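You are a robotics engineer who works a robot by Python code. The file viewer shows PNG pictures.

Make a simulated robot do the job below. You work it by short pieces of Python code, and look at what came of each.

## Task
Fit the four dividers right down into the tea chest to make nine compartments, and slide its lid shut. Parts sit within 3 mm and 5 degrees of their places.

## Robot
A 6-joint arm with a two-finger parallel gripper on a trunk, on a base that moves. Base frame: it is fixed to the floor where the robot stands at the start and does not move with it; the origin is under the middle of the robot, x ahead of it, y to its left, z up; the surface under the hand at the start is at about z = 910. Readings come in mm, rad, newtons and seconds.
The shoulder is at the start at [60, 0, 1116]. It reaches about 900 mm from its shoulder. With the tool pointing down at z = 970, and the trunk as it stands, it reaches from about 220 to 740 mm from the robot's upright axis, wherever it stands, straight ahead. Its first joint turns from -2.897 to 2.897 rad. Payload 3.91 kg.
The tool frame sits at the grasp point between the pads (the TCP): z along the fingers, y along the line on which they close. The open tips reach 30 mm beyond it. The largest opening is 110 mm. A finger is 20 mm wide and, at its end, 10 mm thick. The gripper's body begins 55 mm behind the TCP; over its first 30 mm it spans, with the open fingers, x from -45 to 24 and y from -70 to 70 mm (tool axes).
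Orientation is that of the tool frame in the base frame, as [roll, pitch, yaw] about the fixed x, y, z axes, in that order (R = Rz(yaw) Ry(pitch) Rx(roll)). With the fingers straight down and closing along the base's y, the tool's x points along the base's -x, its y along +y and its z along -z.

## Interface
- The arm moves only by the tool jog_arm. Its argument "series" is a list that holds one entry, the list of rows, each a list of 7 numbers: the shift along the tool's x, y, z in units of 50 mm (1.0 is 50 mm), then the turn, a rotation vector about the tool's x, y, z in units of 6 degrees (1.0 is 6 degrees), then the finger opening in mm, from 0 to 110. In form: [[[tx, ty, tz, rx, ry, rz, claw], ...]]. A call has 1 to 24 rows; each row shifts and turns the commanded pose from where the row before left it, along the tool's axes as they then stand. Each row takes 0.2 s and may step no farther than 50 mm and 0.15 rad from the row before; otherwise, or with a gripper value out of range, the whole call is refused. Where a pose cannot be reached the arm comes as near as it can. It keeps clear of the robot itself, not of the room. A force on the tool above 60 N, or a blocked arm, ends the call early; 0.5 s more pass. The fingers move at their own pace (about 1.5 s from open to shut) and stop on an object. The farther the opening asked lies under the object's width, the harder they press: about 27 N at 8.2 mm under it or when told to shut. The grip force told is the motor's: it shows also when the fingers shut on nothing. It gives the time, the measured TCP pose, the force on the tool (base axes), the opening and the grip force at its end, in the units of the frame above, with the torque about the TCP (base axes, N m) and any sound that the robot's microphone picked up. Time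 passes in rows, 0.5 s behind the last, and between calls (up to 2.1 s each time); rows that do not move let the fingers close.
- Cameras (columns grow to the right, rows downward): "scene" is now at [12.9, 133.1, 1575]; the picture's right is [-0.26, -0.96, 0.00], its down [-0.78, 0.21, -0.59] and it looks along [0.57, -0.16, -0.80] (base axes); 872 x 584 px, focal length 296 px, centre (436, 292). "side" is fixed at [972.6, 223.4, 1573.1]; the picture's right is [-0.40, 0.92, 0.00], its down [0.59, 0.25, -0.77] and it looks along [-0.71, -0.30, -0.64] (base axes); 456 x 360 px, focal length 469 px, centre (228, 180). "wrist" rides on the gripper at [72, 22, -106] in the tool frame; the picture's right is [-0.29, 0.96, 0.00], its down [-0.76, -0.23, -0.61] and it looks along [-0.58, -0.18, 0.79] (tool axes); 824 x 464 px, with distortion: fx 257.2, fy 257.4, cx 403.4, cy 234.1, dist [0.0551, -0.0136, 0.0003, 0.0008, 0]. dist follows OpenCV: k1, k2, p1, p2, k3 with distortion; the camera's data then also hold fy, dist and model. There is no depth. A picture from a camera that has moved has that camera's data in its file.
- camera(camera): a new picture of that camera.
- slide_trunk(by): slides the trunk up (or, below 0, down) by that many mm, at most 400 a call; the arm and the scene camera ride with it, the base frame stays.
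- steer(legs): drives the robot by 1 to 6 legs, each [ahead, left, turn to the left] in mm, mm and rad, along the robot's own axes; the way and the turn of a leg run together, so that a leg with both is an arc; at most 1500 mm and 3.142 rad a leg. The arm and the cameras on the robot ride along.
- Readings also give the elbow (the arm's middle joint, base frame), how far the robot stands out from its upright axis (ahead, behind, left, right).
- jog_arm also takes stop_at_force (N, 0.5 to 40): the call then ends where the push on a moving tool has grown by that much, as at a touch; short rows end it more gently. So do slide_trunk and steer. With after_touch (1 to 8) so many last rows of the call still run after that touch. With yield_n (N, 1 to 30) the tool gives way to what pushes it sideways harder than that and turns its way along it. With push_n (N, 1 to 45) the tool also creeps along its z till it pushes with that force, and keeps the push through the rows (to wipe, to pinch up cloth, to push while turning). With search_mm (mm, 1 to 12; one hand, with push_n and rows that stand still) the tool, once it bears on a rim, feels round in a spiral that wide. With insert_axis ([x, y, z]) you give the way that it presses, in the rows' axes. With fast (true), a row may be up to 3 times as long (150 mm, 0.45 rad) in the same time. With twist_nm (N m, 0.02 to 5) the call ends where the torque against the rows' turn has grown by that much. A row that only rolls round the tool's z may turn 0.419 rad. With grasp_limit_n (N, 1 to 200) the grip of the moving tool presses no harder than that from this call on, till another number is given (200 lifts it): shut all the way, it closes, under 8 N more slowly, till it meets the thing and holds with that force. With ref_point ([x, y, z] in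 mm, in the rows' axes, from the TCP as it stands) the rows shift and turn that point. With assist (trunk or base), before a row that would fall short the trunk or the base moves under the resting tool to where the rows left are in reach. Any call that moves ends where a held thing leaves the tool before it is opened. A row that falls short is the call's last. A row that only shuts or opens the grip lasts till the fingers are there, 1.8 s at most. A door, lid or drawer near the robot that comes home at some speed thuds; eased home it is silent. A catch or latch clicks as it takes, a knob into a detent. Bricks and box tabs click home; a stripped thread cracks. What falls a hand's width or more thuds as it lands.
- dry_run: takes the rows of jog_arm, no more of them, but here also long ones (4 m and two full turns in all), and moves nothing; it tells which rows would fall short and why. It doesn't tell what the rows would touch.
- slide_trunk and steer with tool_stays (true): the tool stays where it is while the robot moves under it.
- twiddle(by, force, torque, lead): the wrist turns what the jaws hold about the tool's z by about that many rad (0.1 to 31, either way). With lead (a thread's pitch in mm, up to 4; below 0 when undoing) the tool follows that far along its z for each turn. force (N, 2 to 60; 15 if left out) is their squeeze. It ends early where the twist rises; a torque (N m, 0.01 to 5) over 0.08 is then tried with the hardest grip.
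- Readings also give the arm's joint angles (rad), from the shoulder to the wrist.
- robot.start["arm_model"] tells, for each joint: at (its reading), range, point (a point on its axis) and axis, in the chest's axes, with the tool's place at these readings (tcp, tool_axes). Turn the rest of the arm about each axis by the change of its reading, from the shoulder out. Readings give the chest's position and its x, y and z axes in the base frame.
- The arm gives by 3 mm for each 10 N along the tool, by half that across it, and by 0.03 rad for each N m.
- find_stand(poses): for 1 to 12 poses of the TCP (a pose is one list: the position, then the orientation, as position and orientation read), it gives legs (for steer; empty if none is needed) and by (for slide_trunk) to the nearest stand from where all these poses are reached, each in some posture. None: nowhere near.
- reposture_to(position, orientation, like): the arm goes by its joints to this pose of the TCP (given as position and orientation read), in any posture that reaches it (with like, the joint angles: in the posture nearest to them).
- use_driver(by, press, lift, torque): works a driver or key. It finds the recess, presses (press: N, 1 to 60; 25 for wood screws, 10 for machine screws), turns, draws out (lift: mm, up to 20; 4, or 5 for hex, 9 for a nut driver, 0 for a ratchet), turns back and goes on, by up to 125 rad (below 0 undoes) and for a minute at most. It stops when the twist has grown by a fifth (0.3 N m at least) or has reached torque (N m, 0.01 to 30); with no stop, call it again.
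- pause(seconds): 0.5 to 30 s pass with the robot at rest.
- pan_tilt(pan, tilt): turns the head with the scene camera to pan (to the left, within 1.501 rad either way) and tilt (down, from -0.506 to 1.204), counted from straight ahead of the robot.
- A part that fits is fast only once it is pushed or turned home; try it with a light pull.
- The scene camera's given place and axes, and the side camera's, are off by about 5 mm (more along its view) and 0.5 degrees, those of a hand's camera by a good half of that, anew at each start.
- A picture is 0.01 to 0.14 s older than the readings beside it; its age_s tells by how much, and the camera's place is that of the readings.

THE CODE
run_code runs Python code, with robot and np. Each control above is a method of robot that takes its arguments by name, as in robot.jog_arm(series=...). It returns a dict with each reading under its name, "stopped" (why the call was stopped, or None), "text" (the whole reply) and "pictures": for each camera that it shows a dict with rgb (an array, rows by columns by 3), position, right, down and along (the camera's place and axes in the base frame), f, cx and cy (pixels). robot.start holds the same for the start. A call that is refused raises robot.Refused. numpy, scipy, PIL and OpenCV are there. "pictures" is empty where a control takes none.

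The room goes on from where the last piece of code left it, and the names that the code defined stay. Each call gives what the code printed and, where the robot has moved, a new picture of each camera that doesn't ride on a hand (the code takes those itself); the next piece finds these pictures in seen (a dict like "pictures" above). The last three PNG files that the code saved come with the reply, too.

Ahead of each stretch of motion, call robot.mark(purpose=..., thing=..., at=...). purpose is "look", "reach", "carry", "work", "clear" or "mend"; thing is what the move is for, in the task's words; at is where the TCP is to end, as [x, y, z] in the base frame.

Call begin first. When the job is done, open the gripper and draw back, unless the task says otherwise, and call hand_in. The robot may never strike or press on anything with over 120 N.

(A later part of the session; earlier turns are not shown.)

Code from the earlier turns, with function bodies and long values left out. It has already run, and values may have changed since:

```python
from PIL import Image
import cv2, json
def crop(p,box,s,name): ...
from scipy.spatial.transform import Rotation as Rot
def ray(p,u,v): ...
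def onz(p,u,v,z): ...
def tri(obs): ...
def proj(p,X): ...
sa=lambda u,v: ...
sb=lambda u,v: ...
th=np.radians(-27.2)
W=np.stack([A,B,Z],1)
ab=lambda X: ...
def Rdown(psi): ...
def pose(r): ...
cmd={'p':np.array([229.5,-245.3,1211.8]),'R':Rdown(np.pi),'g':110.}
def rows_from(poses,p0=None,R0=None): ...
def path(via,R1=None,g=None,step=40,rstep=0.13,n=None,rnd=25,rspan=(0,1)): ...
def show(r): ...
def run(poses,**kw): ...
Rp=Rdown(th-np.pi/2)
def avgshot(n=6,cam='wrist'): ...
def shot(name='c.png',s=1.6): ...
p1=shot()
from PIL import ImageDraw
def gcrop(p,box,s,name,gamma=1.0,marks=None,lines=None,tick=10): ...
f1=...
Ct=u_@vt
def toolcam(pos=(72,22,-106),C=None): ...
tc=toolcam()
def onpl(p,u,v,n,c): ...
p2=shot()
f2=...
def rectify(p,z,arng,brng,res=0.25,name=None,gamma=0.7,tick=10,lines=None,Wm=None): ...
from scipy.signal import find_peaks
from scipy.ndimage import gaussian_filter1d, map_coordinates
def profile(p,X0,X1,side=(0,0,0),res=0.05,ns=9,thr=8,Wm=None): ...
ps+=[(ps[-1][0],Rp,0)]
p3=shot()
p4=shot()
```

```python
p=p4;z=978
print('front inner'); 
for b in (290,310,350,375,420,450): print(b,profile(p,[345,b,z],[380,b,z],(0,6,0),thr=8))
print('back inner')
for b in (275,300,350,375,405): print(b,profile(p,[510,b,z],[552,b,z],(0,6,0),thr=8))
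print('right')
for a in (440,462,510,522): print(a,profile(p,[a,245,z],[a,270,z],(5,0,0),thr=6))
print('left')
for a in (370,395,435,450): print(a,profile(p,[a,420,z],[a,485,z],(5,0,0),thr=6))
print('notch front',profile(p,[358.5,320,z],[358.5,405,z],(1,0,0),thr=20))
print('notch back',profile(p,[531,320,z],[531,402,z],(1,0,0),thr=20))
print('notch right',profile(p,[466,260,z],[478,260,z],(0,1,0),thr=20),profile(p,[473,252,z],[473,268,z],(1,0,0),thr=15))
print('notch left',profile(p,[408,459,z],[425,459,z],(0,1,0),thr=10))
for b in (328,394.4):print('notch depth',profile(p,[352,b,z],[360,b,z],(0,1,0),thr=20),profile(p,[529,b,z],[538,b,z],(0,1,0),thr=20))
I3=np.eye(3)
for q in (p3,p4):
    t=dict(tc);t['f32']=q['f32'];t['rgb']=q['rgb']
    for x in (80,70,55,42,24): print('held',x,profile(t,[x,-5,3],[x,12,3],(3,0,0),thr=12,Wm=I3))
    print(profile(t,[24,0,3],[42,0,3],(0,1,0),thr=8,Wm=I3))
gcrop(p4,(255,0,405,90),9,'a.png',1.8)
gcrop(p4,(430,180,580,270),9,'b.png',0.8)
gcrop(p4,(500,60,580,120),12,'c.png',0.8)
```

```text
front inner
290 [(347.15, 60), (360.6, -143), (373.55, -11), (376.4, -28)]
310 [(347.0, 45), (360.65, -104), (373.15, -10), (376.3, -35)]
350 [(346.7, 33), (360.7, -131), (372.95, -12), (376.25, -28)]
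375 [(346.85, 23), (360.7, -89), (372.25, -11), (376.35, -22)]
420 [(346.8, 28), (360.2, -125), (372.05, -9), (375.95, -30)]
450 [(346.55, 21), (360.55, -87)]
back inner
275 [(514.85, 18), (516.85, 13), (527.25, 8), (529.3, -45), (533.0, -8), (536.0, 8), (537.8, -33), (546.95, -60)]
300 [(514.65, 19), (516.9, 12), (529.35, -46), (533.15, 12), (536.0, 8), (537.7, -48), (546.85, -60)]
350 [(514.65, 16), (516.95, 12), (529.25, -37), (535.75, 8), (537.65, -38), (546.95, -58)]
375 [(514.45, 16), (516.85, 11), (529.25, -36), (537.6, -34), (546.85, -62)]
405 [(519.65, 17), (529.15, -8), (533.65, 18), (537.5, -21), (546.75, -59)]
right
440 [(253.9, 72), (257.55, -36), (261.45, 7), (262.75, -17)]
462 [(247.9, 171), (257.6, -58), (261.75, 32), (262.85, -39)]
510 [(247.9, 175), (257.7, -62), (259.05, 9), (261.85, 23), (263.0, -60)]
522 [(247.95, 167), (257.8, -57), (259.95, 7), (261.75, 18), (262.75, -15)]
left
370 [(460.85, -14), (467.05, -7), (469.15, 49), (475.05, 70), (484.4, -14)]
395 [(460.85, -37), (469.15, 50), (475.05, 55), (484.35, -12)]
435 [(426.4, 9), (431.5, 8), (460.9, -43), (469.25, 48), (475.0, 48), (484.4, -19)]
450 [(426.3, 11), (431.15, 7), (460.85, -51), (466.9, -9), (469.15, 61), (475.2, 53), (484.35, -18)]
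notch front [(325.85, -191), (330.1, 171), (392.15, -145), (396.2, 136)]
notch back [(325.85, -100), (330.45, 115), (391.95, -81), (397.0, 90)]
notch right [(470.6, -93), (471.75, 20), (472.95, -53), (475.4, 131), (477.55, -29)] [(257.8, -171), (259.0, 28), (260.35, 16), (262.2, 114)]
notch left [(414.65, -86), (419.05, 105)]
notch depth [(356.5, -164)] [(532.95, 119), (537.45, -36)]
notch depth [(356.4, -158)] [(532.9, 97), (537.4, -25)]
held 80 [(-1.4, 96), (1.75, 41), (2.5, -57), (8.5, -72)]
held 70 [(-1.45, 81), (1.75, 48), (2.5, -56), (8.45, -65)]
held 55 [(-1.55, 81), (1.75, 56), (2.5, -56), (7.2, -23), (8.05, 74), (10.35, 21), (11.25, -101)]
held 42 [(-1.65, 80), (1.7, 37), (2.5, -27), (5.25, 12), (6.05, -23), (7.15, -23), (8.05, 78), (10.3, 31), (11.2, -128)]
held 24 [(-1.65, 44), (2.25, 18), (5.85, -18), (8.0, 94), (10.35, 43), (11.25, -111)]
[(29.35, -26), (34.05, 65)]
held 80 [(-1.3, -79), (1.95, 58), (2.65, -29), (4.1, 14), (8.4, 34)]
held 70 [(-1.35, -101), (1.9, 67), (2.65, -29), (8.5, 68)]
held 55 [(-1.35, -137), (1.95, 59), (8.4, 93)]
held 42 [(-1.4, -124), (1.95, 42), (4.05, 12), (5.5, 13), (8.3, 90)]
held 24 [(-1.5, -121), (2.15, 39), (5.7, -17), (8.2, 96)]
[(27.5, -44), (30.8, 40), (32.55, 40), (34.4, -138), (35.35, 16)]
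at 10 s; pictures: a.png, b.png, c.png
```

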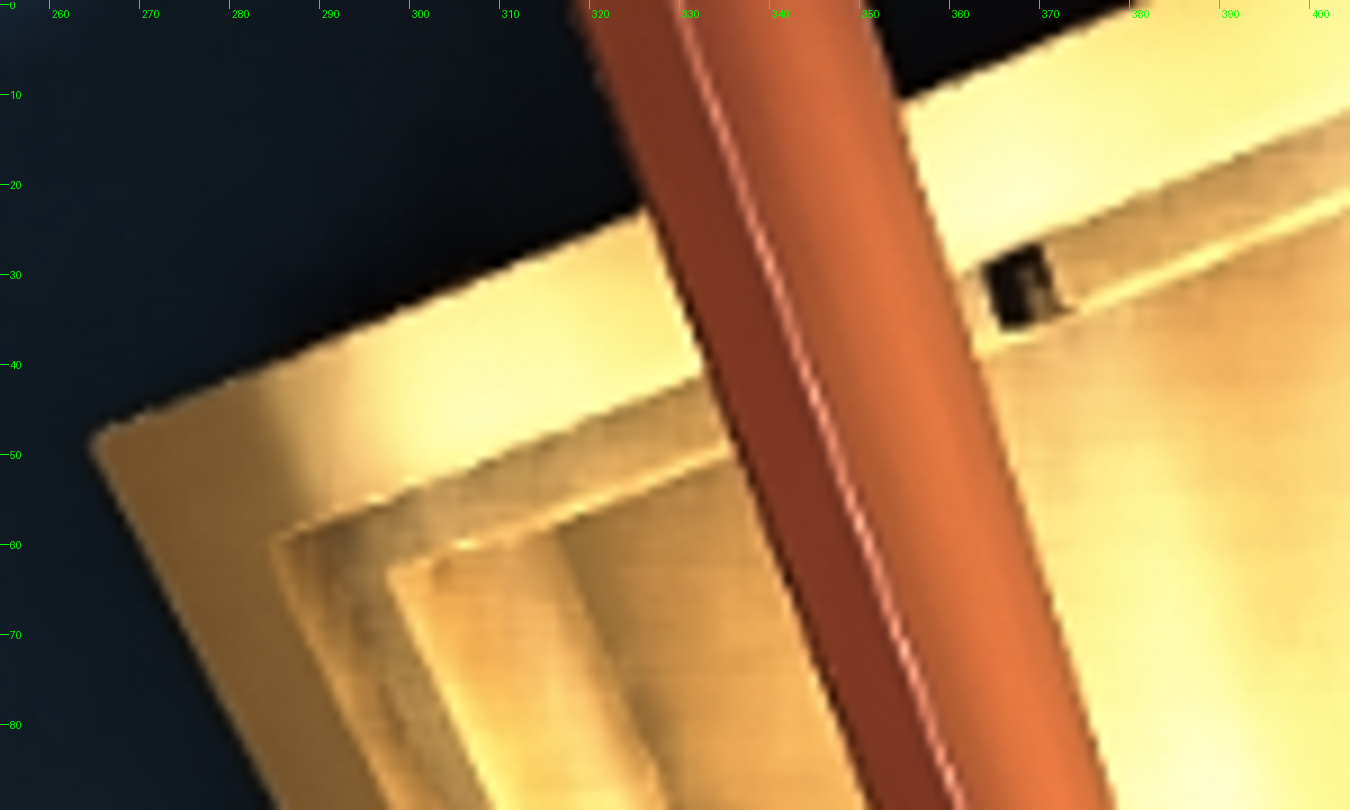

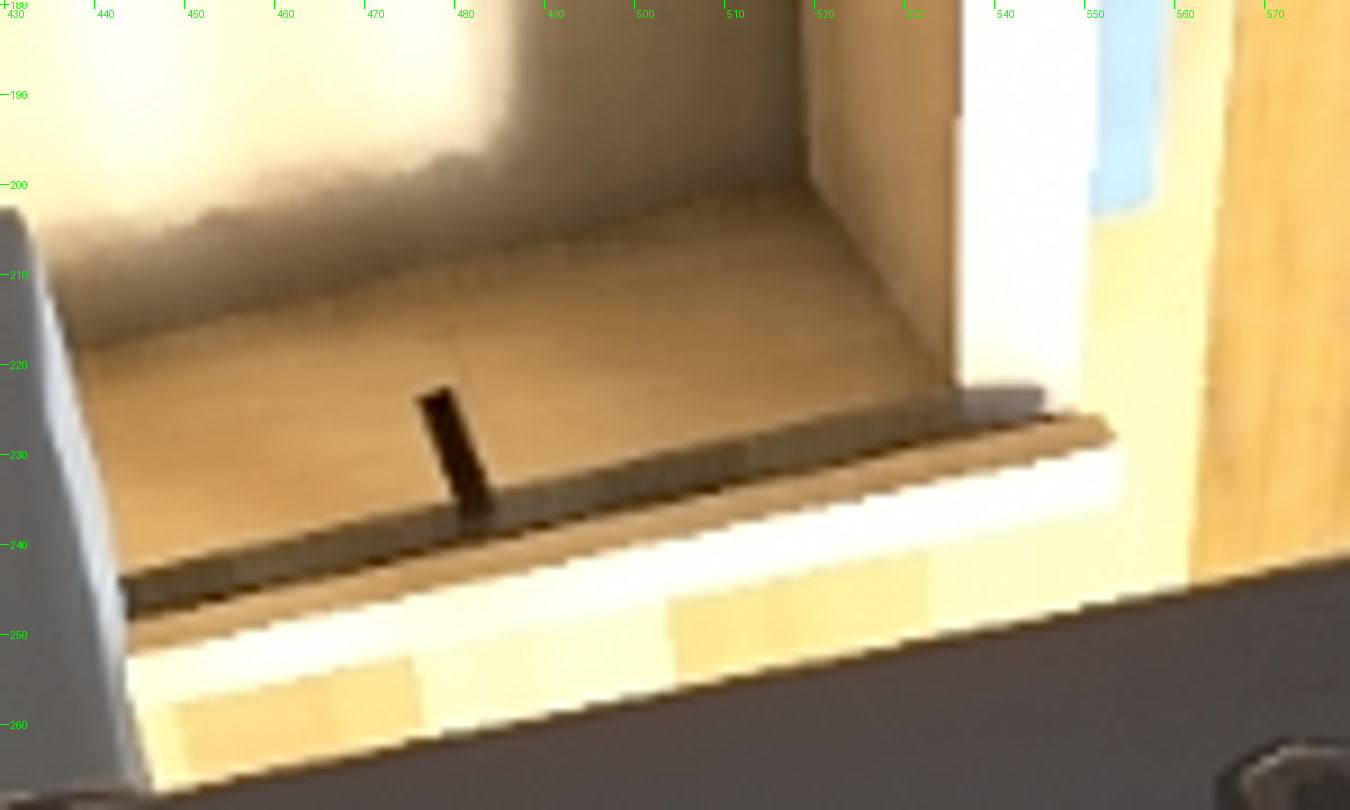

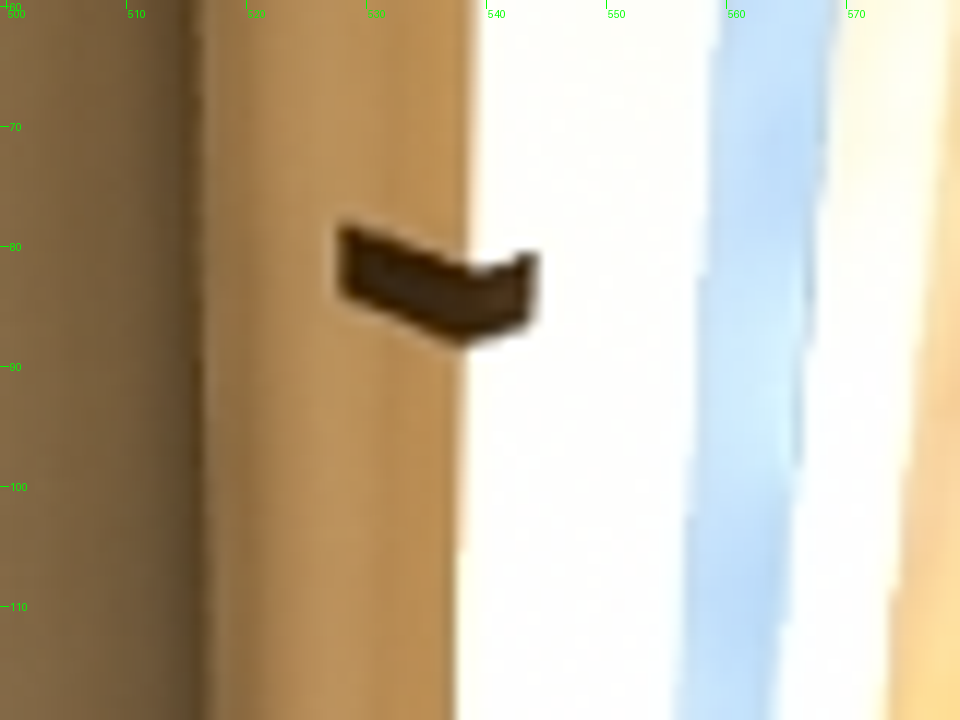

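```python
def edge(p,axis,c0,rng,z,sign=0,w=1.5,step=6,half=3,thr=6,Wm=None,verbose=True,name=''):
    # edge at coordinate c0 on 'axis' (0: a, 1: b), running along the other axis over rng (list of spans)
    if not isinstance(rng[0],(list,tuple)):rng=[rng]
    T=[];C=[]
    for lo,hi in rng:
        for t in np.arange(lo+half,hi-half+1e-6,step):
            X0=[0,0,z];X1=[0,0,z];sd=[0,0,0];X0[axis]=c0-w-1;X1[axis]=c0+w+1;X0[1-axis]=X1[1-axis]=t;sd[1-axis]=half
            e=[q for q in profile(p,X0,X1,sd,thr=thr,ns=13,Wm=Wm) if abs(q[0]-c0)<=w and (sign==0 or np.sign(q[1])==sign)]
            if e:T.append(t);C.append(max(e,key=lambda q:abs(q[1]))[0])
    T=np.array(T);C=np.array(C)
    if len(T)<3:
        print(name,'few',C);return None
    k=np.polyfit(T,C,1);res=C-np.polyval(k,T);ok=abs(res)<max(2.2*res.std(),0.05);k=np.polyfit(T[ok],C[ok],1)
    if verbose:print(f'{name}: {C[ok].mean():.2f} at {T[ok].mean():.0f} slope {k[0]*1000:.1f} mrad  rms {np.std(C[ok]-np.polyval(k,T[ok])):.2f} n {ok.sum()}')
    return k
z=978.7
edge(p4,0,498.2,[(245,343),(363,372)],z,1,name='held top far')
edge(p4,0,478.2,[(266,370)],z,-1,name='held bottom near')
edge(p4,0,546.6,[(250,425)],z,-1,name='back outer')
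edge(p4,0,537.4,[(262,405)],z,-1,name='back rim inner')
edge(p4,0,529.0,[(266,320),(334,386)],z,-1,name='back inner')
edge(p4,0,360.9,[(282,322),(333,388),(399,455)],z,-1,name='front inner')
edge(p4,0,376.5,[(278,420)],z,-1,name='front floor')
edge(p4,0,347.2,[(288,438)],z,1,name='front outer')
edge(p4,1,248,[(460,476),(500,544)],z,1,name='right outer')
edge(p4,1,257.7,[(430,468),(500,534)],z,-1,name='right rim inner')
edge(p4,1,460.3,[(365,411),(422,458)],z,-1,name='left inner')
edge(p4,1,474.5,[(350,458)],z,1,name='left rim inner')
```

```text
held top far: 498.26 at 297 slope 1.5 mrad  rms 0.04 n 17
held bottom near: 477.95 at 317 slope 3.2 mrad  rms 0.04 n 17
back outer: 546.63 at 334 slope -1.4 mrad  rms 0.05 n 28
back rim inner: 537.41 at 329 slope -1.4 mrad  rms 0.03 n 22
back inner: 529.02 at 324 slope -0.8 mrad  rms 0.03 n 17
front inner: 360.80 at 370 slope -1.9 mrad  rms 0.16 n 24
front floor: 376.53 at 347 slope -1.9 mrad  rms 0.12 n 23
front outer: 347.14 at 363 slope -2.6 mrad  rms 0.15 n 25
right outer: 247.95 at 509 slope 2.6 mrad  rms 0.04 n 9
right rim inner: 257.69 at 478 slope 2.9 mrad  rms 0.03 n 11
left inner: 460.29 at 411 slope -1.0 mrad  rms 0.11 n 13
left rim inner: 474.42 at 404 slope 0.2 mrad  rms 0.12 n 18
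at 10 s; pictures: none, as the robot has not moved
```

```python
Rp2=Rdown(th-np.pi/2+np.radians(0.2))
r=run(path([W@[472.9,359.65,1070],W@[472.9,359.65,1040]],Rp2,0,step=18,rnd=15))
p5=shot()
print(ab(p5['position']))
rectify(p5,978.7,(335,555),(230,480),0.22,'a.png',1.3);
p=p5;z=978.7
edge(p,0,529.0,[(270,320),(334,384)],z,-1,name='back inner')
edge(p,0,360.9,[(305,322),(333,388),(399,430)],z,-1,name='front inner')
print('notch front',profile(p,[358.7,320,z],[358.7,405,z],(1,0,0),thr=20))
print('notch back',profile(p,[531,320,z],[531,402,z],(1,0,0),thr=20))
for b in (290,320,360):print(profile(p,[468,b,z],[500,b,z],(0,3,0),thr=20))
```

```text
t 12.0 stopped None | ab [ 471.9  359.4 1040.2] cmd [ 472.9  359.6 1040. ] rot err(deg,ab) [-0.06, -0.03, -0.34] | F [-0.7  0.3 -0.1] T [0.0, -0.03, 0.0] gap 3.3 26.9
[ 450.2  286.9 1145. ]
back inner: 527.84 at 307 slope -0.5 mrad  rms 0.03 n 9
front inner: 361.20 at 371 slope 0.5 mrad  rms 0.06 n 16
notch front [(324.95, -208), (329.3, 205), (390.65, -173), (394.85, 163)]
notch back [(329.4, 20), (390.55, -75), (394.85, 96)]
[(471.0, -63), (479.95, 34), (480.85, -69), (484.95, -20), (485.9, 104)]
[(471.15, -58), (480.75, -50), (485.9, 132)]
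[(471.3, -61), (480.45, -38), (486.0, 118)]
at 12 s; pictures: scene, side, c.png, a.png
```

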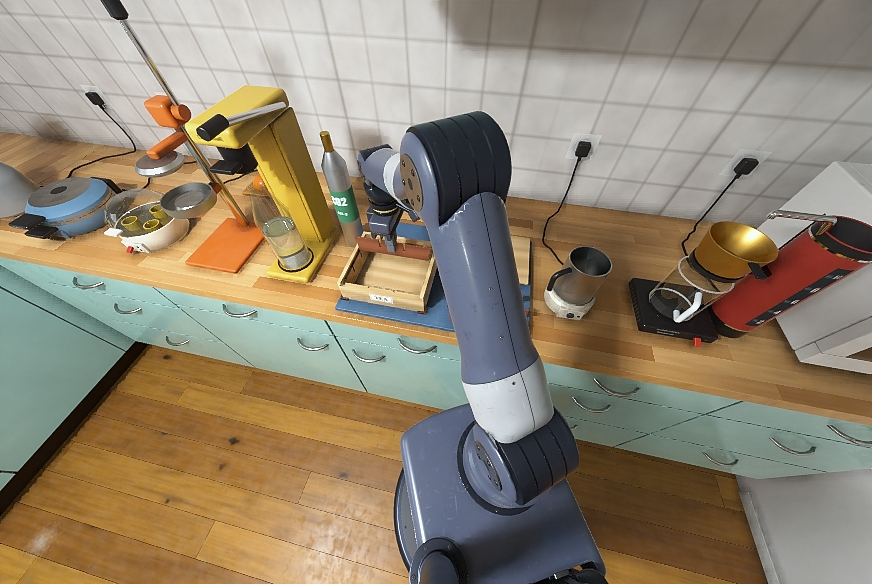

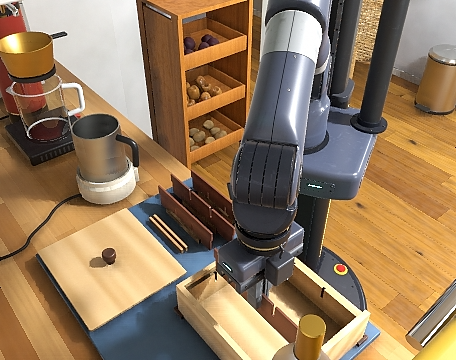

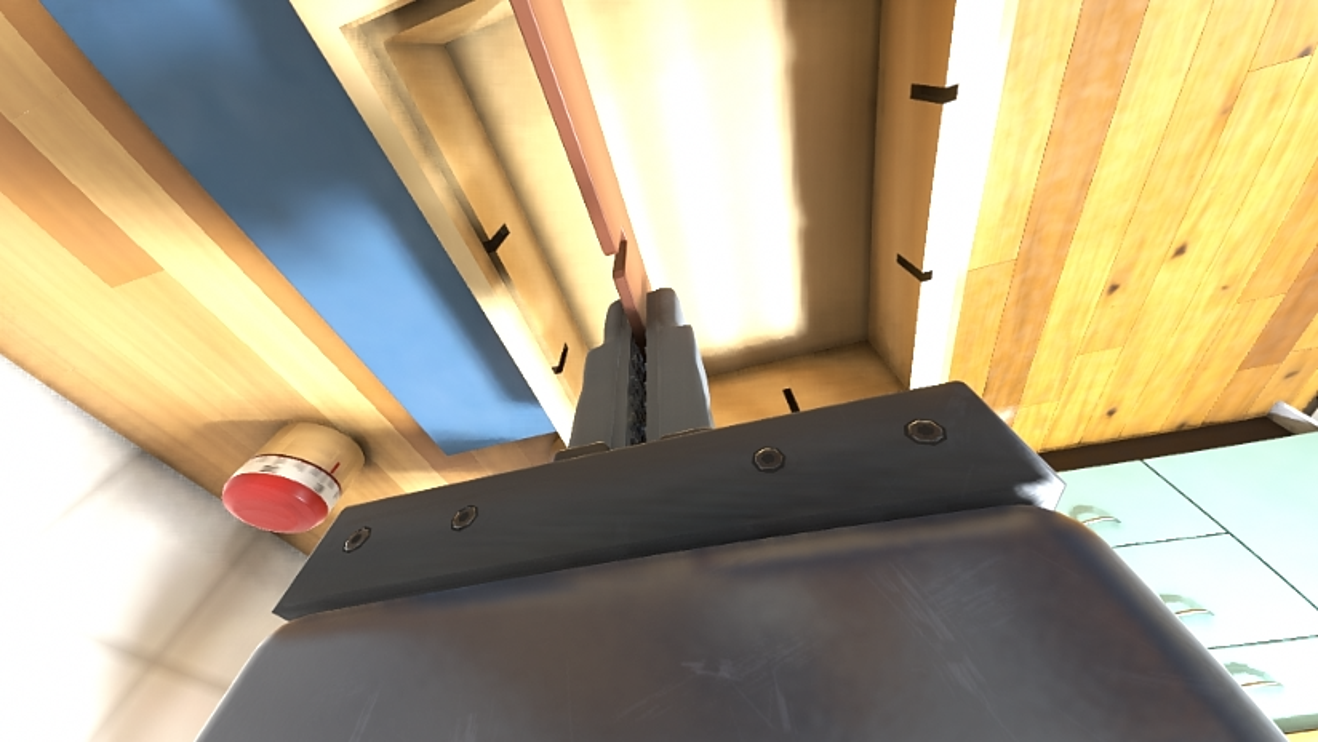

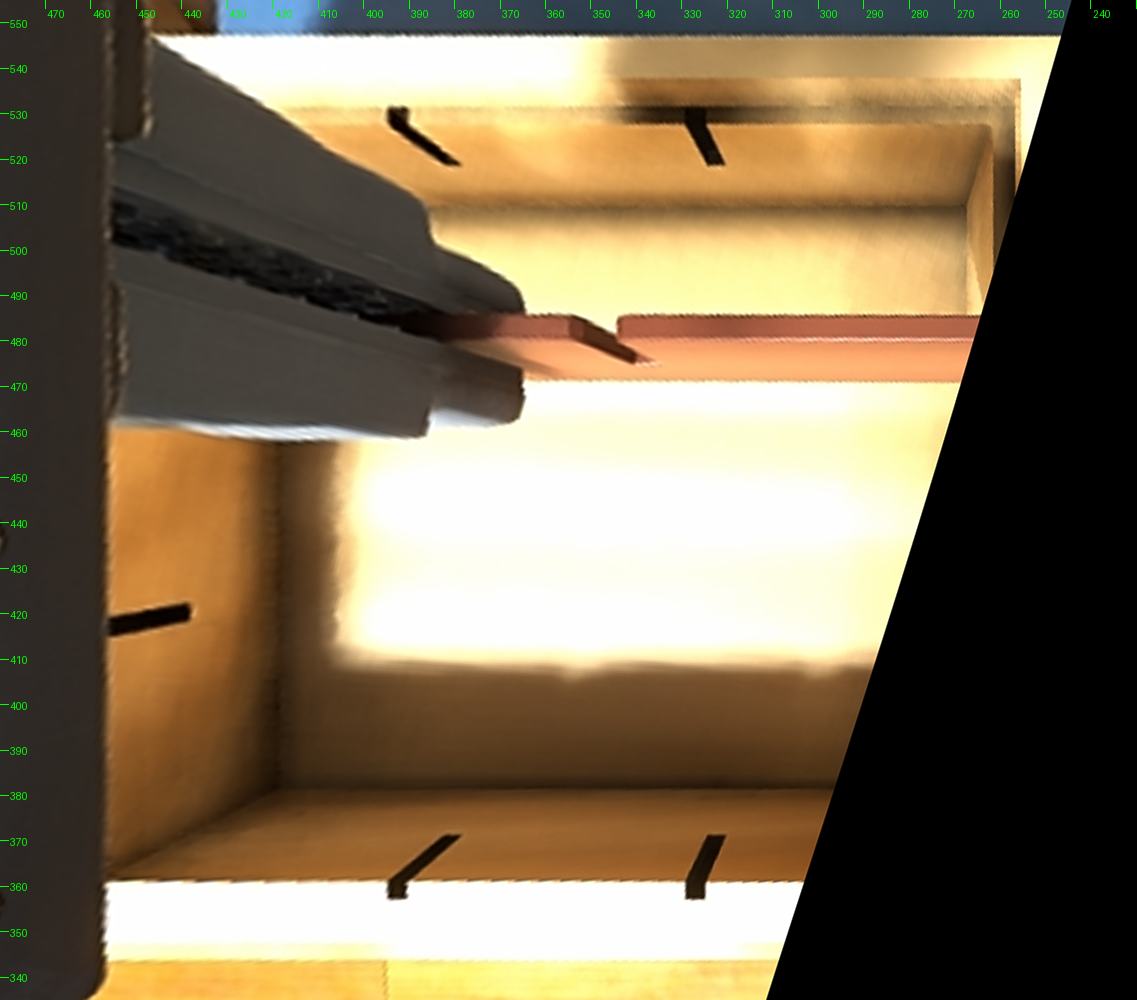

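```python
from scipy.optimize import least_squares
from scipy.ndimage import gaussian_filter
from matplotlib.path import Path as MPath
```

```text
Traceback (most recent call last):
  File "code14", line 4, in <module>
    from matplotlib.path import Path as MPath
ModuleNotFoundError: No module named 'matplotlib'
at 12 s; pictures: none, as the robot has not moved
```

```python
from scipy.optimize import least_squares
from scipy.ndimage import gaussian_filter
def mkmask(polys):
    m=np.zeros((464,824),np.uint8)
    for P in polys: cv2.fillPoly(m,[np.array(P,np.int32)],1)
    m=cv2.dilate(m,np.ones((9,9),np.uint8));m[:3]=1;m[:,:3]=1;m[-3:]=1;m[:,-3:]=1;return m
body=[(120,463),(170,382),(214,316),(600,237),(668,300),(823,463)]
fing=[(346,290),(366,218),(379,188),(418,178),(432,203),(446,270)]
held=[(316,0),(351,0),(408,185),(392,210)]
MASK=mkmask([body,fing,held])
def chest_edges():
    E=[]
    for lo,hi in [(-96,-38),(-28,28),(38,96)]:
        E+=[('front in',(-84,lo,0),(-84,hi,0)),('back in',(84,lo,0),(84,hi,0))]
    for lo,hi in [(-81,-33),(-23,23),(33,81)]:
        E+=[('left in',(lo,99,0),(hi,99,0)),('right in',(lo,-99,0),(hi,-99,0))]
    for s in(-1,1):
        for c in(-1,1):
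            for e in(-1,1):
                E.append((f'nfb{s}{c}{e}',(84*s,33*c+2.3*e,-2),(84*s,33*c+2.3*e,-18)))
                E.append((f'nlr{s}{c}{e}',(28*c+2.3*e,99*s,-2),(28*c+2.3*e,99*s,-18)))
    E+=[('back out',(97,-108,11.2),(97,108,11.2)),('right out',(-94,-112,11.2),(94,-112,11.2)),('left out',(-94,112,11.2),(94,112,11.2))]
    return E
def fit_model(p,E,c0,mask,tilt_sig=0.002,name='b.png',skip=(),wins=(3,2,1.5),thr=7,verbose=False,yaw0=0):
    # returns tool pose in the model frame (model frame = W axes at c0)
    C=np.stack([p['right'],p['down'],p['along']],1);Y=Rot.from_rotvec([0,0,-yaw0]).as_matrix()
    R0=Rot.from_matrix(Y@W.T@C@Ct.T).as_matrix();t0=Y@(ab(p['position'])-c0)-R0@tc['position']
    img=gaussian_filter(p['f32'],(0.5,0.5,0))
    def un(x):return Rot.from_rotvec(x[3:]).as_matrix()@R0,t0+x[:3]
    def pr(x,X):
        R,t=un(x);return proj(tc,(X-t)@R)
    X=[];Dn=[];N=[]
    for nm,a,b in E:
        if any(nm.startswith(s) for s in skip):continue
        a=np.array(a,float);b=np.array(b,float);L=np.linalg.norm(b-a);n=max(3,int(L/2.5))
        for s in np.linspace(0,1,n):X.append(a+(b-a)*s);Dn.append((b-a)/L);N.append(nm)
    X=np.array(X);Dn=np.array(Dn);N=np.array(N);x=np.zeros(6)
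    for win in wins:
        uv=pr(x,X);tg=pr(x,X+Dn)-uv;ln=np.linalg.norm(tg,axis=1);tg/=ln[:,None];nr=tg[:,::-1]*[1,-1]
        idx=[];M=[];ss=np.arange(-win-1,win+1.01,0.1)
        for i,(u,v) in enumerate(uv):
            if not(0<u<823 and 0<v<463) or mask[int(v),int(u)] or ln[i]<0.3:continue
            acc=0
            for o in(-1.5,-.5,.5,1.5):
                q=uv[i]+np.outer(ss,nr[i])+o*tg[i]
                acc=acc+np.stack([map_coordinates(img[...,c],[q[:,1],q[:,0]],order=1,mode='nearest') for c in range(3)],-1)/4
            g=np.linalg.norm(gaussian_filter1d(acc,5,axis=0,order=1,mode='nearest'),axis=1)*10/1.73
            pk=[j for j in find_peaks(g,height=thr)[0] if abs(ss[j])<=win]
            if pk:j=max(pk,key=lambda j:g[j]);idx.append(i);M.append(uv[i]+ss[j]*nr[i])
        idx=np.array(idx);M=np.array(M)
        f=lambda x:np.r_[((pr(x,X[idx])-M)*nr[idx]).sum(1),x[3:5]/tilt_sig*1.0,x[:3]/5]
        x=least_squares(f,x,loss='soft_l1',f_scale=0.4,x_scale=[1,1,1,.005,.005,.005]).x
    res=f(x)[:len(idx)];R,t=un(x)
    if verbose:print({str(n):(round(float(res[N[idx]==n].mean()),2),int((N[idx]==n).sum())) for n in dict.fromkeys(N[idx])})
    if name:gcrop(p,(150,0,700,310),2.4,name,marks=pr(x,X[idx]),tick=50)
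    yaw=np.degrees(np.arctan2(R[1,0],R[0,0]))
    print('tool in model',t.round(2).tolist(),'yaw',round(yaw,2),'tool z',(R[:,2]*1000).round(1)[:2],'rms',res.std().round(2),len(idx),'corr',x[:3].round(2).tolist(),(x[3:]*1000).round(1))
    return R,t
CC=np.array([445,360.6,978.2])
for q in (p4,p5):
    for ts in (0.0003,0.002,0.02):
        R,t=fit_model(q,chest_edges(),CC,MASK,tilt_sig=ts,verbose=ts==0.002)
        print('   tabs',[(R@np.array([-2.35+x,0.4+0.003*x,24])+t).round(2).tolist() for x in(-102,0,102)])
```

```text
tool in model [26.47, -21.69, 121.89] yaw -89.93 tool z [0.  1.5] rms 0.27 331 corr [0.17, -0.29, -0.83] [-0.1 -0.  -1.1]
   tabs [[26.24, 82.7, 98.04], [26.06, -19.3, 97.89], [25.89, -121.3, 97.74]]
{'front in': (0.11, 62), 'back in': (0.03, 45), 'left in': (-0.05, 32), 'right in': (0.04, 20), 'nfb-1-1-1': (0.1, 6), 'nfb-1-11': (0.13, 6), 'nfb-11-1': (0.05, 6), 'nfb-111': (0.21, 6), 'nfb1-1-1': (0.2, 6), 'nlr1-1-1': (-0.05, 6), 'nfb1-11': (-0.01, 6), 'nlr1-11': (0.14, 6), 'nfb11-1': (0.23, 3), 'back out': (-0.09, 61), 'right out': (-0.03, 19), 'left out': (-0.13, 41)}
tool in model [26.32, -21.17, 122.08] yaw -89.97 tool z [ 0.6 -2.2] rms 0.2 331 corr [0.02, 0.23, -0.64] [-3.8 -0.6 -1.8]
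   tabs [[26.19, 83.12, 97.85], [25.94, -18.88, 98.07], [25.69, -120.87, 98.29]]
tool in model [25.89, -21.09, 122.22] yaw -89.99 tool z [ 3.5 -2.7] rms 0.19 331 corr [-0.42, 0.32, -0.5] [-4.3 -3.5 -2.1]
   tabs [[25.85, 83.2, 97.94], [25.57, -18.8, 98.21], [25.29, -120.8, 98.49]]
tool in model [27.78, -1.4, 61.69] yaw -89.97 tool z [0.4 0.4] rms 0.15 218 corr [0.55, 0.21, 0.85] [ 0.   0.  -0.2]
   tabs [[27.64, 102.96, 37.73], [27.39, 0.96, 37.69], [27.13, -101.04, 37.65]]
{'front in': (0.03, 50), 'back in': (-0.07, 36), 'right in': (-0.04, 9), 'nfb-1-1-1': (0.18, 6), 'nfb-1-11': (-0.0, 6), 'nfb-11-1': (-0.03, 6), 'nfb-111': (0.03, 6), 'nfb1-1-1': (0.1, 6), 'nlr1-1-1': (-0.08, 4), 'nfb1-11': (0.02, 6), 'nlr1-11': (0.1, 4), 'nfb11-1': (0.17, 6), 'nfb111': (-0.02, 6), 'back out': (0.04, 67)}
tool in model [27.82, -1.42, 61.68] yaw -89.97 tool z [0.  0.6] rms 0.15 218 corr [0.59, 0.19, 0.85] [ 0.3  0.4 -0.1]
   tabs [[27.66, 102.94, 37.75], [27.42, 0.94, 37.69], [27.17, -101.06, 37.62]]
tool in model [28.02, -1.46, 61.62] yaw -89.95 tool z [-1.9  1. ] rms 0.15 218 corr [0.8, 0.15, 0.79] [0.6 2.3 0.1]
   tabs [[27.8, 102.91, 37.73], [27.57, 0.91, 37.63], [27.35, -101.09, 37.53]]
at 12 s; pictures: b.png
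```

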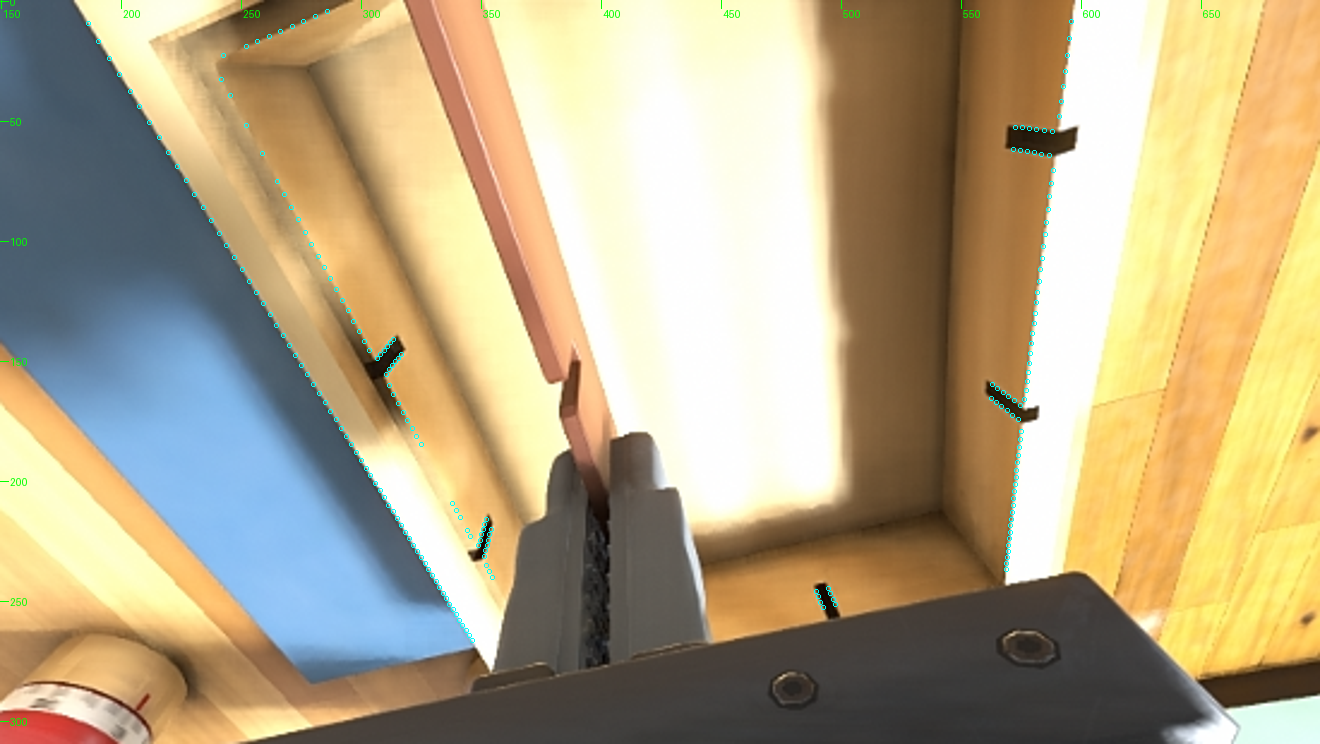

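```python
def rel(da,db,dz,dyaw=0,g=None,**kw):
    return path([cmd['p']+W@[da,db,dz]],Rot.from_rotvec([0,0,np.radians(dyaw)]).as_matrix()@cmd['R'],g,**kw)
ps=path([cmd['p']+W@[0.55,-0.9,-6],cmd['p']+W@[0.55,-0.9,-35]],Rot.from_rotvec([0,0,np.radians(0.15)]).as_matrix()@cmd['R'],0,step=8,rnd=3,rspan=(0,.5))
r=run(ps,stop_at_force=5)
p6=shot()
R,t=fit_model(p6,chest_edges(),CC,MASK,verbose=True)
print('   tabs',[(R@np.array([-2.35+x,0.4+0.003*x,24])+t).round(2).tolist() for x in(-102,0,102)])
def heldcheck(q,z=3.8):
    t=dict(tc);t['f32']=q['f32'];t['rgb']=q['rgb']
    k=edge(t,1,-1.6,[(14,26),(37,82)],z,0,name='top far',Wm=I3,half=2,step=4)
    k2=edge(t,1,8.3,[(24,80)],z,0,name='bottom near',Wm=I3,half=2,step=4)
    print(profile(t,[24,0,z],[42,0,z],(0,1,0),thr=8,Wm=I3))
    return k,k2
for q in (p4,p5,p6):heldcheck(q)
```

```text
t 14.0 stopped None | ab [ 474.7  359.3 1004.6] cmd [ 473.4  358.7 1005. ] rot err(deg,ab) [-0.06, -0.02, 0.2] | F [ 0.7 -0.4  0.3] T [0.02, 0.03, 0.04] gap 3.3 26.6
{'front in': (0.02, 36), 'back in': (0.03, 27), 'right in': (-0.06, 8), 'nfb-1-1-1': (0.22, 6), 'nfb-1-11': (0.03, 6), 'nfb-11-1': (-0.01, 6), 'nfb-111': (-0.01, 6), 'nfb1-1-1': (0.09, 6), 'nfb1-11': (0.01, 6), 'nfb11-1': (0.32, 6), 'nfb111': (-0.16, 6), 'back out': (0.02, 61)}
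tool in model [28.62, -2.6, 26.11] yaw -89.47 tool z [-0.7 -0.4] rms 0.12 180 corr [0.31, 0.15, -1.56] [-1.5  0.4 -0.8]
   tabs [[27.54, 101.74, 2.07], [28.18, -0.26, 2.11], [28.82, -102.26, 2.15]]
top far: -1.55 at 53 slope 3.2 mrad  rms 0.02 n 13
bottom near: 8.27 at 50 slope 5.4 mrad  rms 0.02 n 13
[(27.15, -46), (30.45, 40), (32.35, 44), (34.1, -138), (35.1, 19)]
top far: -1.53 at 53 slope 3.0 mrad  rms 0.03 n 13
bottom near: 8.27 at 54 slope 5.1 mrad  rms 0.01 n 13
[(27.1, -41), (30.45, 43), (32.3, 46), (34.15, -140), (35.1, 17)]
top far: -1.87 at 51 slope -19.6 mrad  rms 0.47 n 14
bottom near: 8.28 at 54 slope 6.2 mrad  rms 0.02 n 13
[(27.15, -36), (30.55, 45), (31.9, 48), (34.15, -152), (35.1, 23)]
at 14 s; pictures: scene, side, c.png, b.png
```

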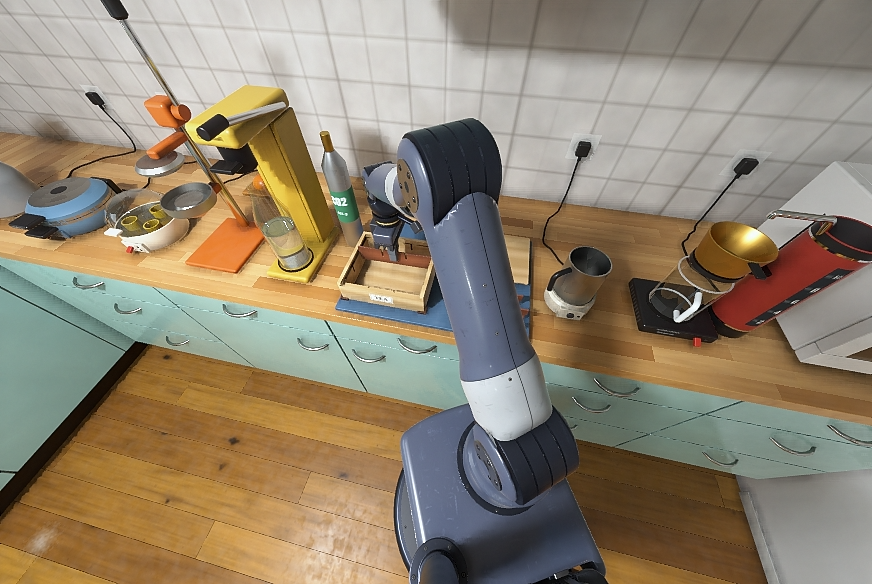

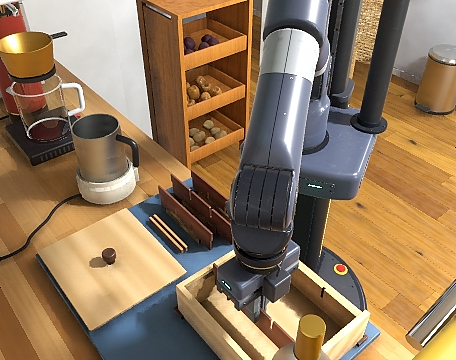

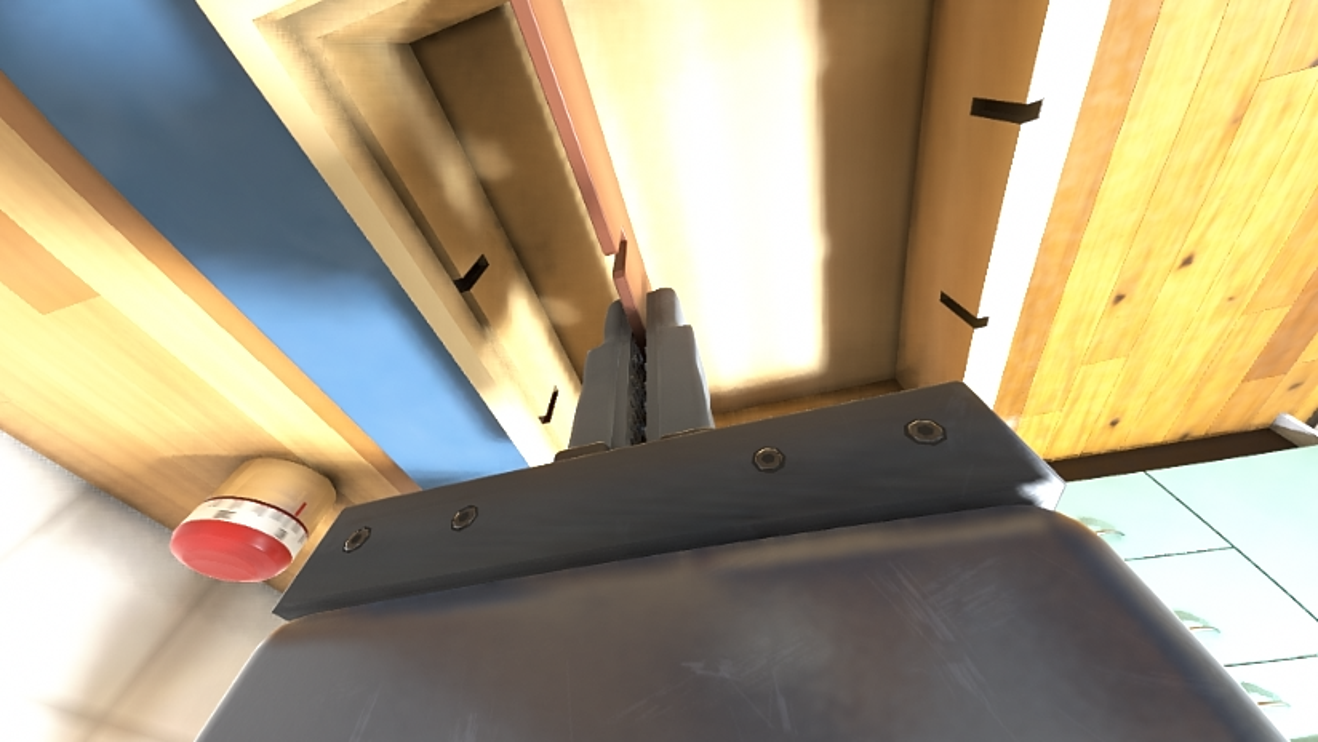

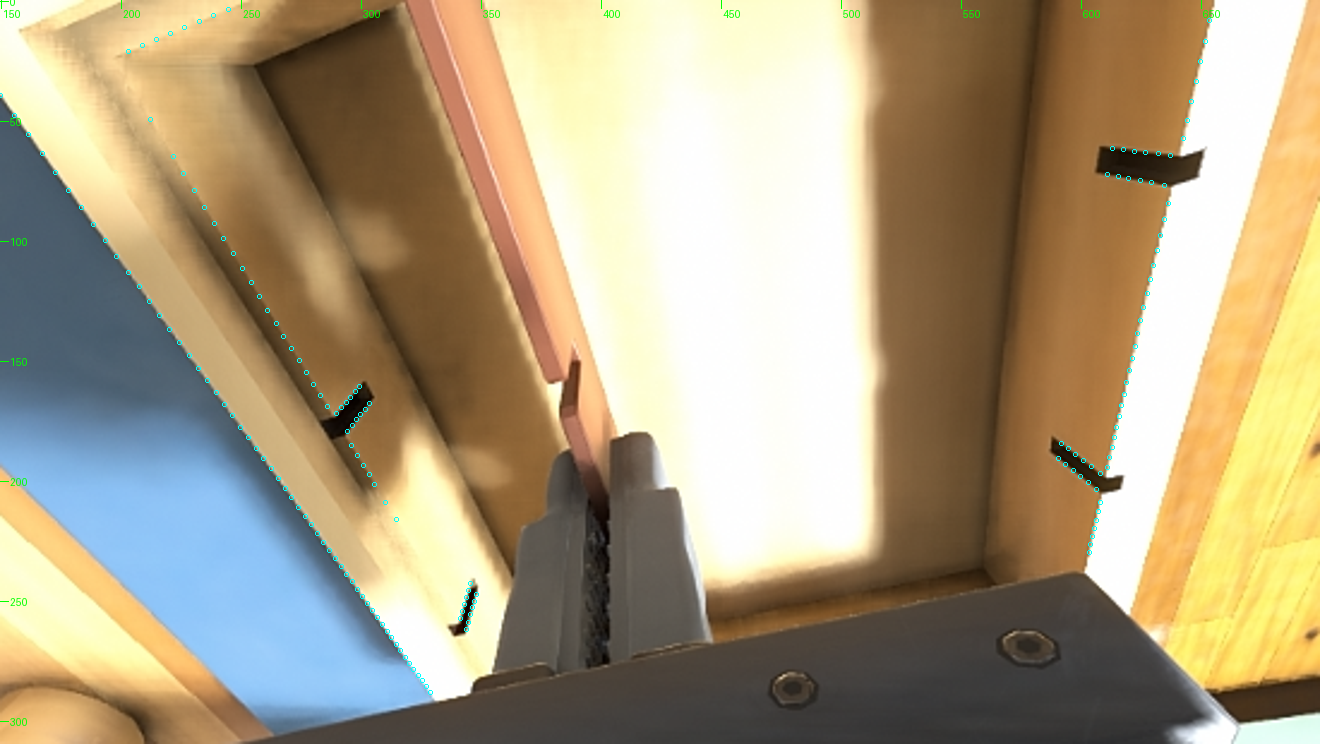

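```python
def insert(da,db,dyaw,dz,F=6,step=4):
    R1=Rot.from_rotvec([0,0,np.radians(dyaw)]).as_matrix()@cmd['R'];q=cmd['p']+W@[da,db,0]
    zs=[-0.3,-1,-2.2,-4]+list(np.linspace(-4,dz,int(np.ceil((-dz-4)/step))+1)[1:])
    return run([(q+[0,0,z],R1,0) for z in zs],stop_at_force=F)
r=insert(-0.45,0.15,-0.2,-25)
print(r['text'])
p7=shot()
R,t=fit_model(p7,chest_edges(),CC,MASK)
def tabs(R,t,x0,y0=0.1,sl=0.0042,L=102,z=24):print('   tabs',[(R@np.array([x0+x,y0+sl*x,z])+t).round(2).tolist() for x in(-L,0,L)])
tabs(R,t,-2.35);heldcheck(p7)
```

```text
t 15.8 stopped stopped in row 7: the force on the tool changed by as much as was asked; the commanded pose now lies on the row's line, as far along as the tool got | ab [473.9 359.3 999. ] cmd [473.  358.9 980. ] rot err(deg,ab) [0.57, 0.03, -0.29] | F [ 1.2 -0.1  0.6] T [0.0, -0.02, -0.01] gap 3.3 26.7
time_s: 15.8
position: [585.7, 103.0, 999.0]
orientation: [3.141, 0.01, -2.048]
contact_force: [1.0, -0.6, 0.6]
ft_torque: [-0.01, -0.02, -0.01]
finger_gap: 3.3
finger_force: 26.7
joint angles: [-0.188, 0.824, 0.0, 1.22, 0.009, 1.091, -0.911]
elbow: [300.6, 44.8, 1386.5]
joints allow a turn about the tool's z of: [3.84, -2.094]
trunk travel left (down, up): [-556.0, 34.0]
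robot x, y, heading: [-0.1, -1.3, -0.003]
stands out: [645.0, 296.0, 296.0, 296.0]
chest position: [1.9, 0.0, 1116.5]
chest axes: [[1.0, 0.0, -0.0011], [0.0, 1.0, -0.0007], [0.0011, 0.0007, 1.0]]
head pan, tilt: [-0.267, 0.935]
stopped in row 7: the force on the tool changed by as much as was asked; the commanded pose now lies on the row's line, as far along as the tool got
tool in model [29.02, -2.63, 21.21] yaw -90.02 tool z [-1.5 10.5] rms 0.13 181 corr [1.18, 0.3, -1.24] [-0.4 -0.4 -1.9]
   tabs [[29.35, 101.97, -1.7], [28.88, -0.03, -2.76], [28.42, -102.02, -3.83]]
top far: -1.07 at 56 slope 7.7 mrad  rms 0.06 n 12
bottom near: 8.35 at 52 slope 8.7 mrad  rms 0.02 n 14
[(27.8, -45), (32.35, 56), (34.6, -90)]
at 16 s; pictures: scene, side, c.png, b.png
```

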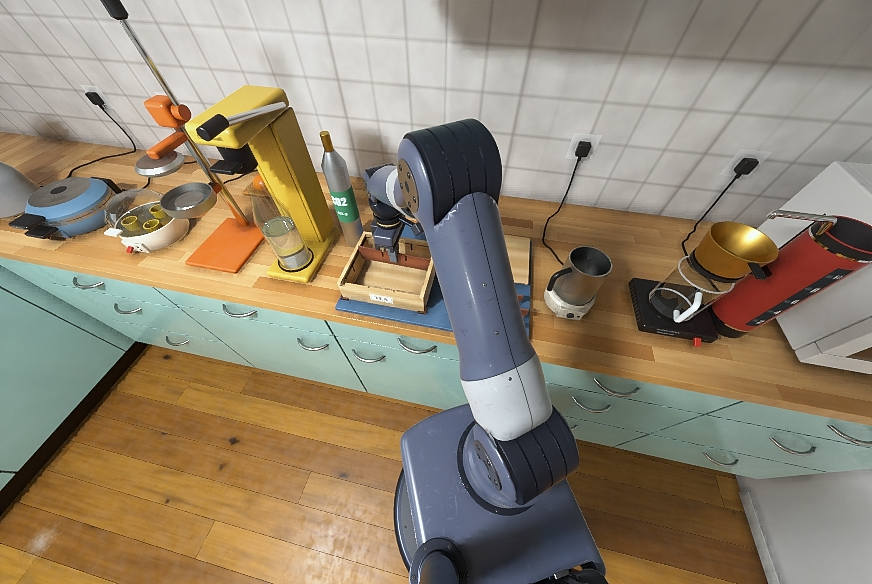

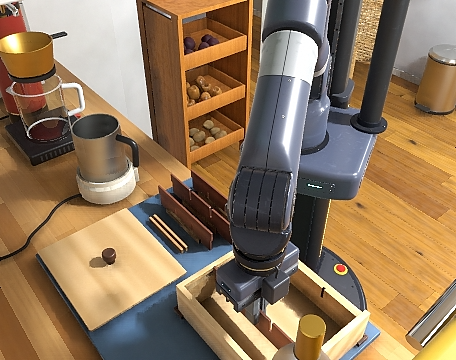

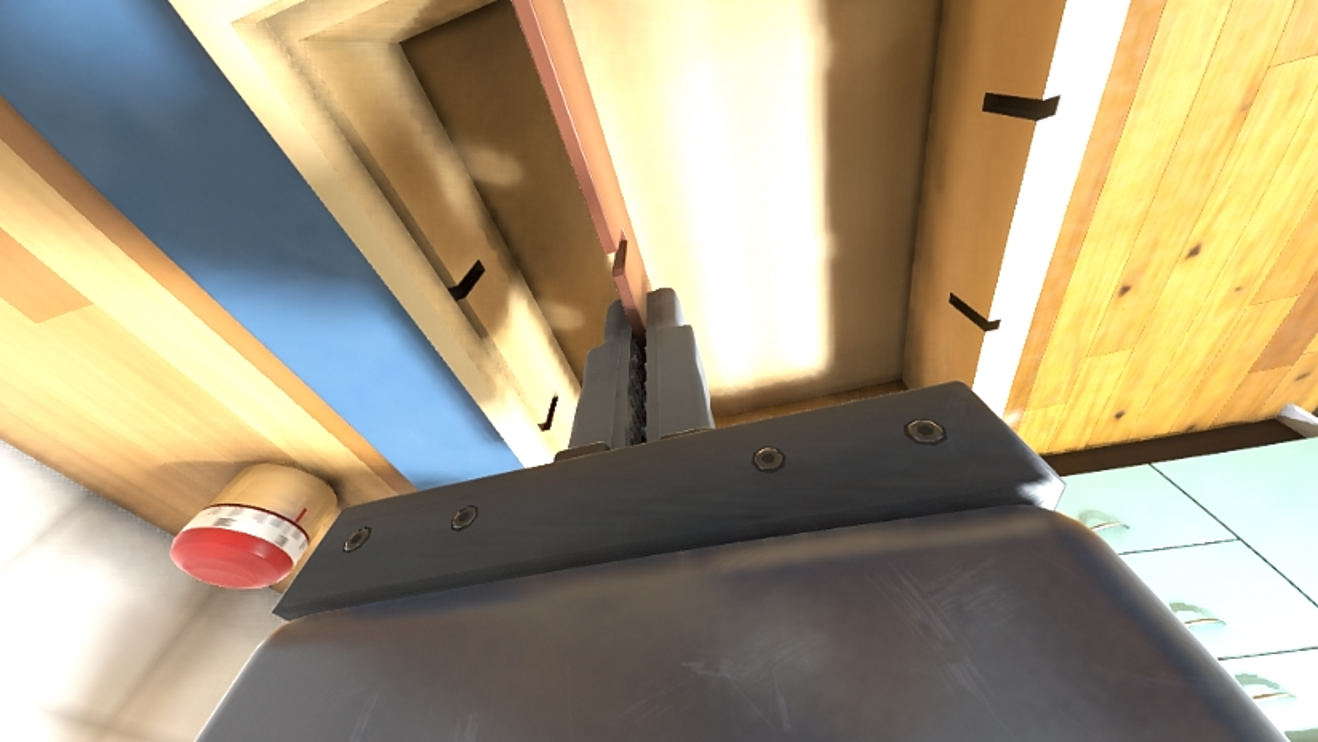

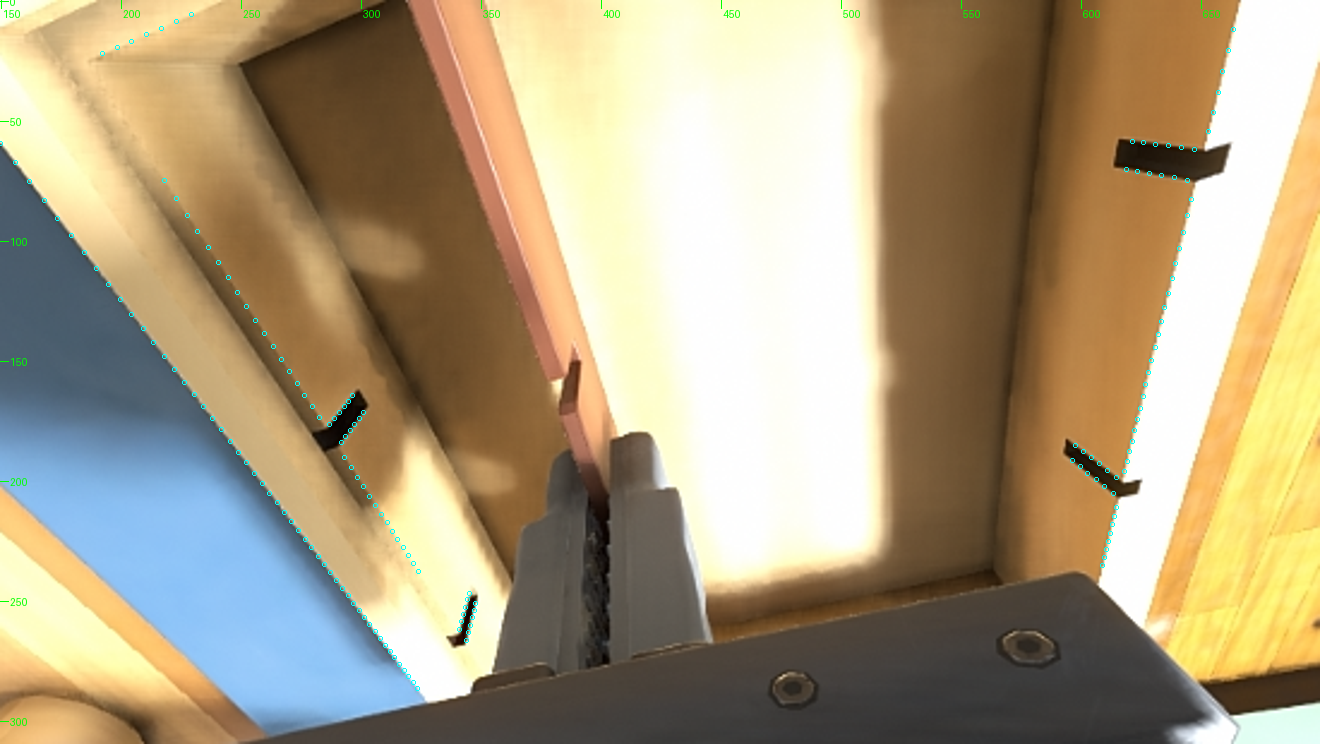

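```python
cmd['p']=W@[473.0,358.9,999.6]
r=run(rel(-0.6,0,0.3,0.2,n=3))
p8=shot()
R,t=fit_model(p8,chest_edges(),CC,MASK)
tabs(R,t,-2.35);heldcheck(p8);print(r['joint angles'])
```

```text
t 16.5 stopped None | ab [ 472.6  358.3 1001.4] cmd [472.4 358.9 999.9] rot err(deg,ab) [0.0, -0.15, -0.21] | F [ 1.3 -2.6  1.4] T [0.04, -0.07, -0.13] gap 3.3 26.7
tool in model [27.91, -3.82, 23.53] yaw -89.16 tool z [ 1.5 13.1] rms 0.41 120 corr [-0.09, 0.09, -0.43] [12.8  0.  10.8]
   tabs [[26.75, 100.83, 0.9], [27.81, -1.16, -0.44], [28.88, -103.15, -1.77]]
top far: -0.86 at 53 slope 14.5 mrad  rms 0.09 n 13
bottom near: 8.47 at 52 slope 12.9 mrad  rms 0.01 n 14
[(27.75, -39), (31.8, 60), (34.65, -105)]
[-0.194, 0.826, 0.0, 1.213, -0.002, 1.1, -0.906]
at 17 s; pictures: scene, side, c.png, b.png
```

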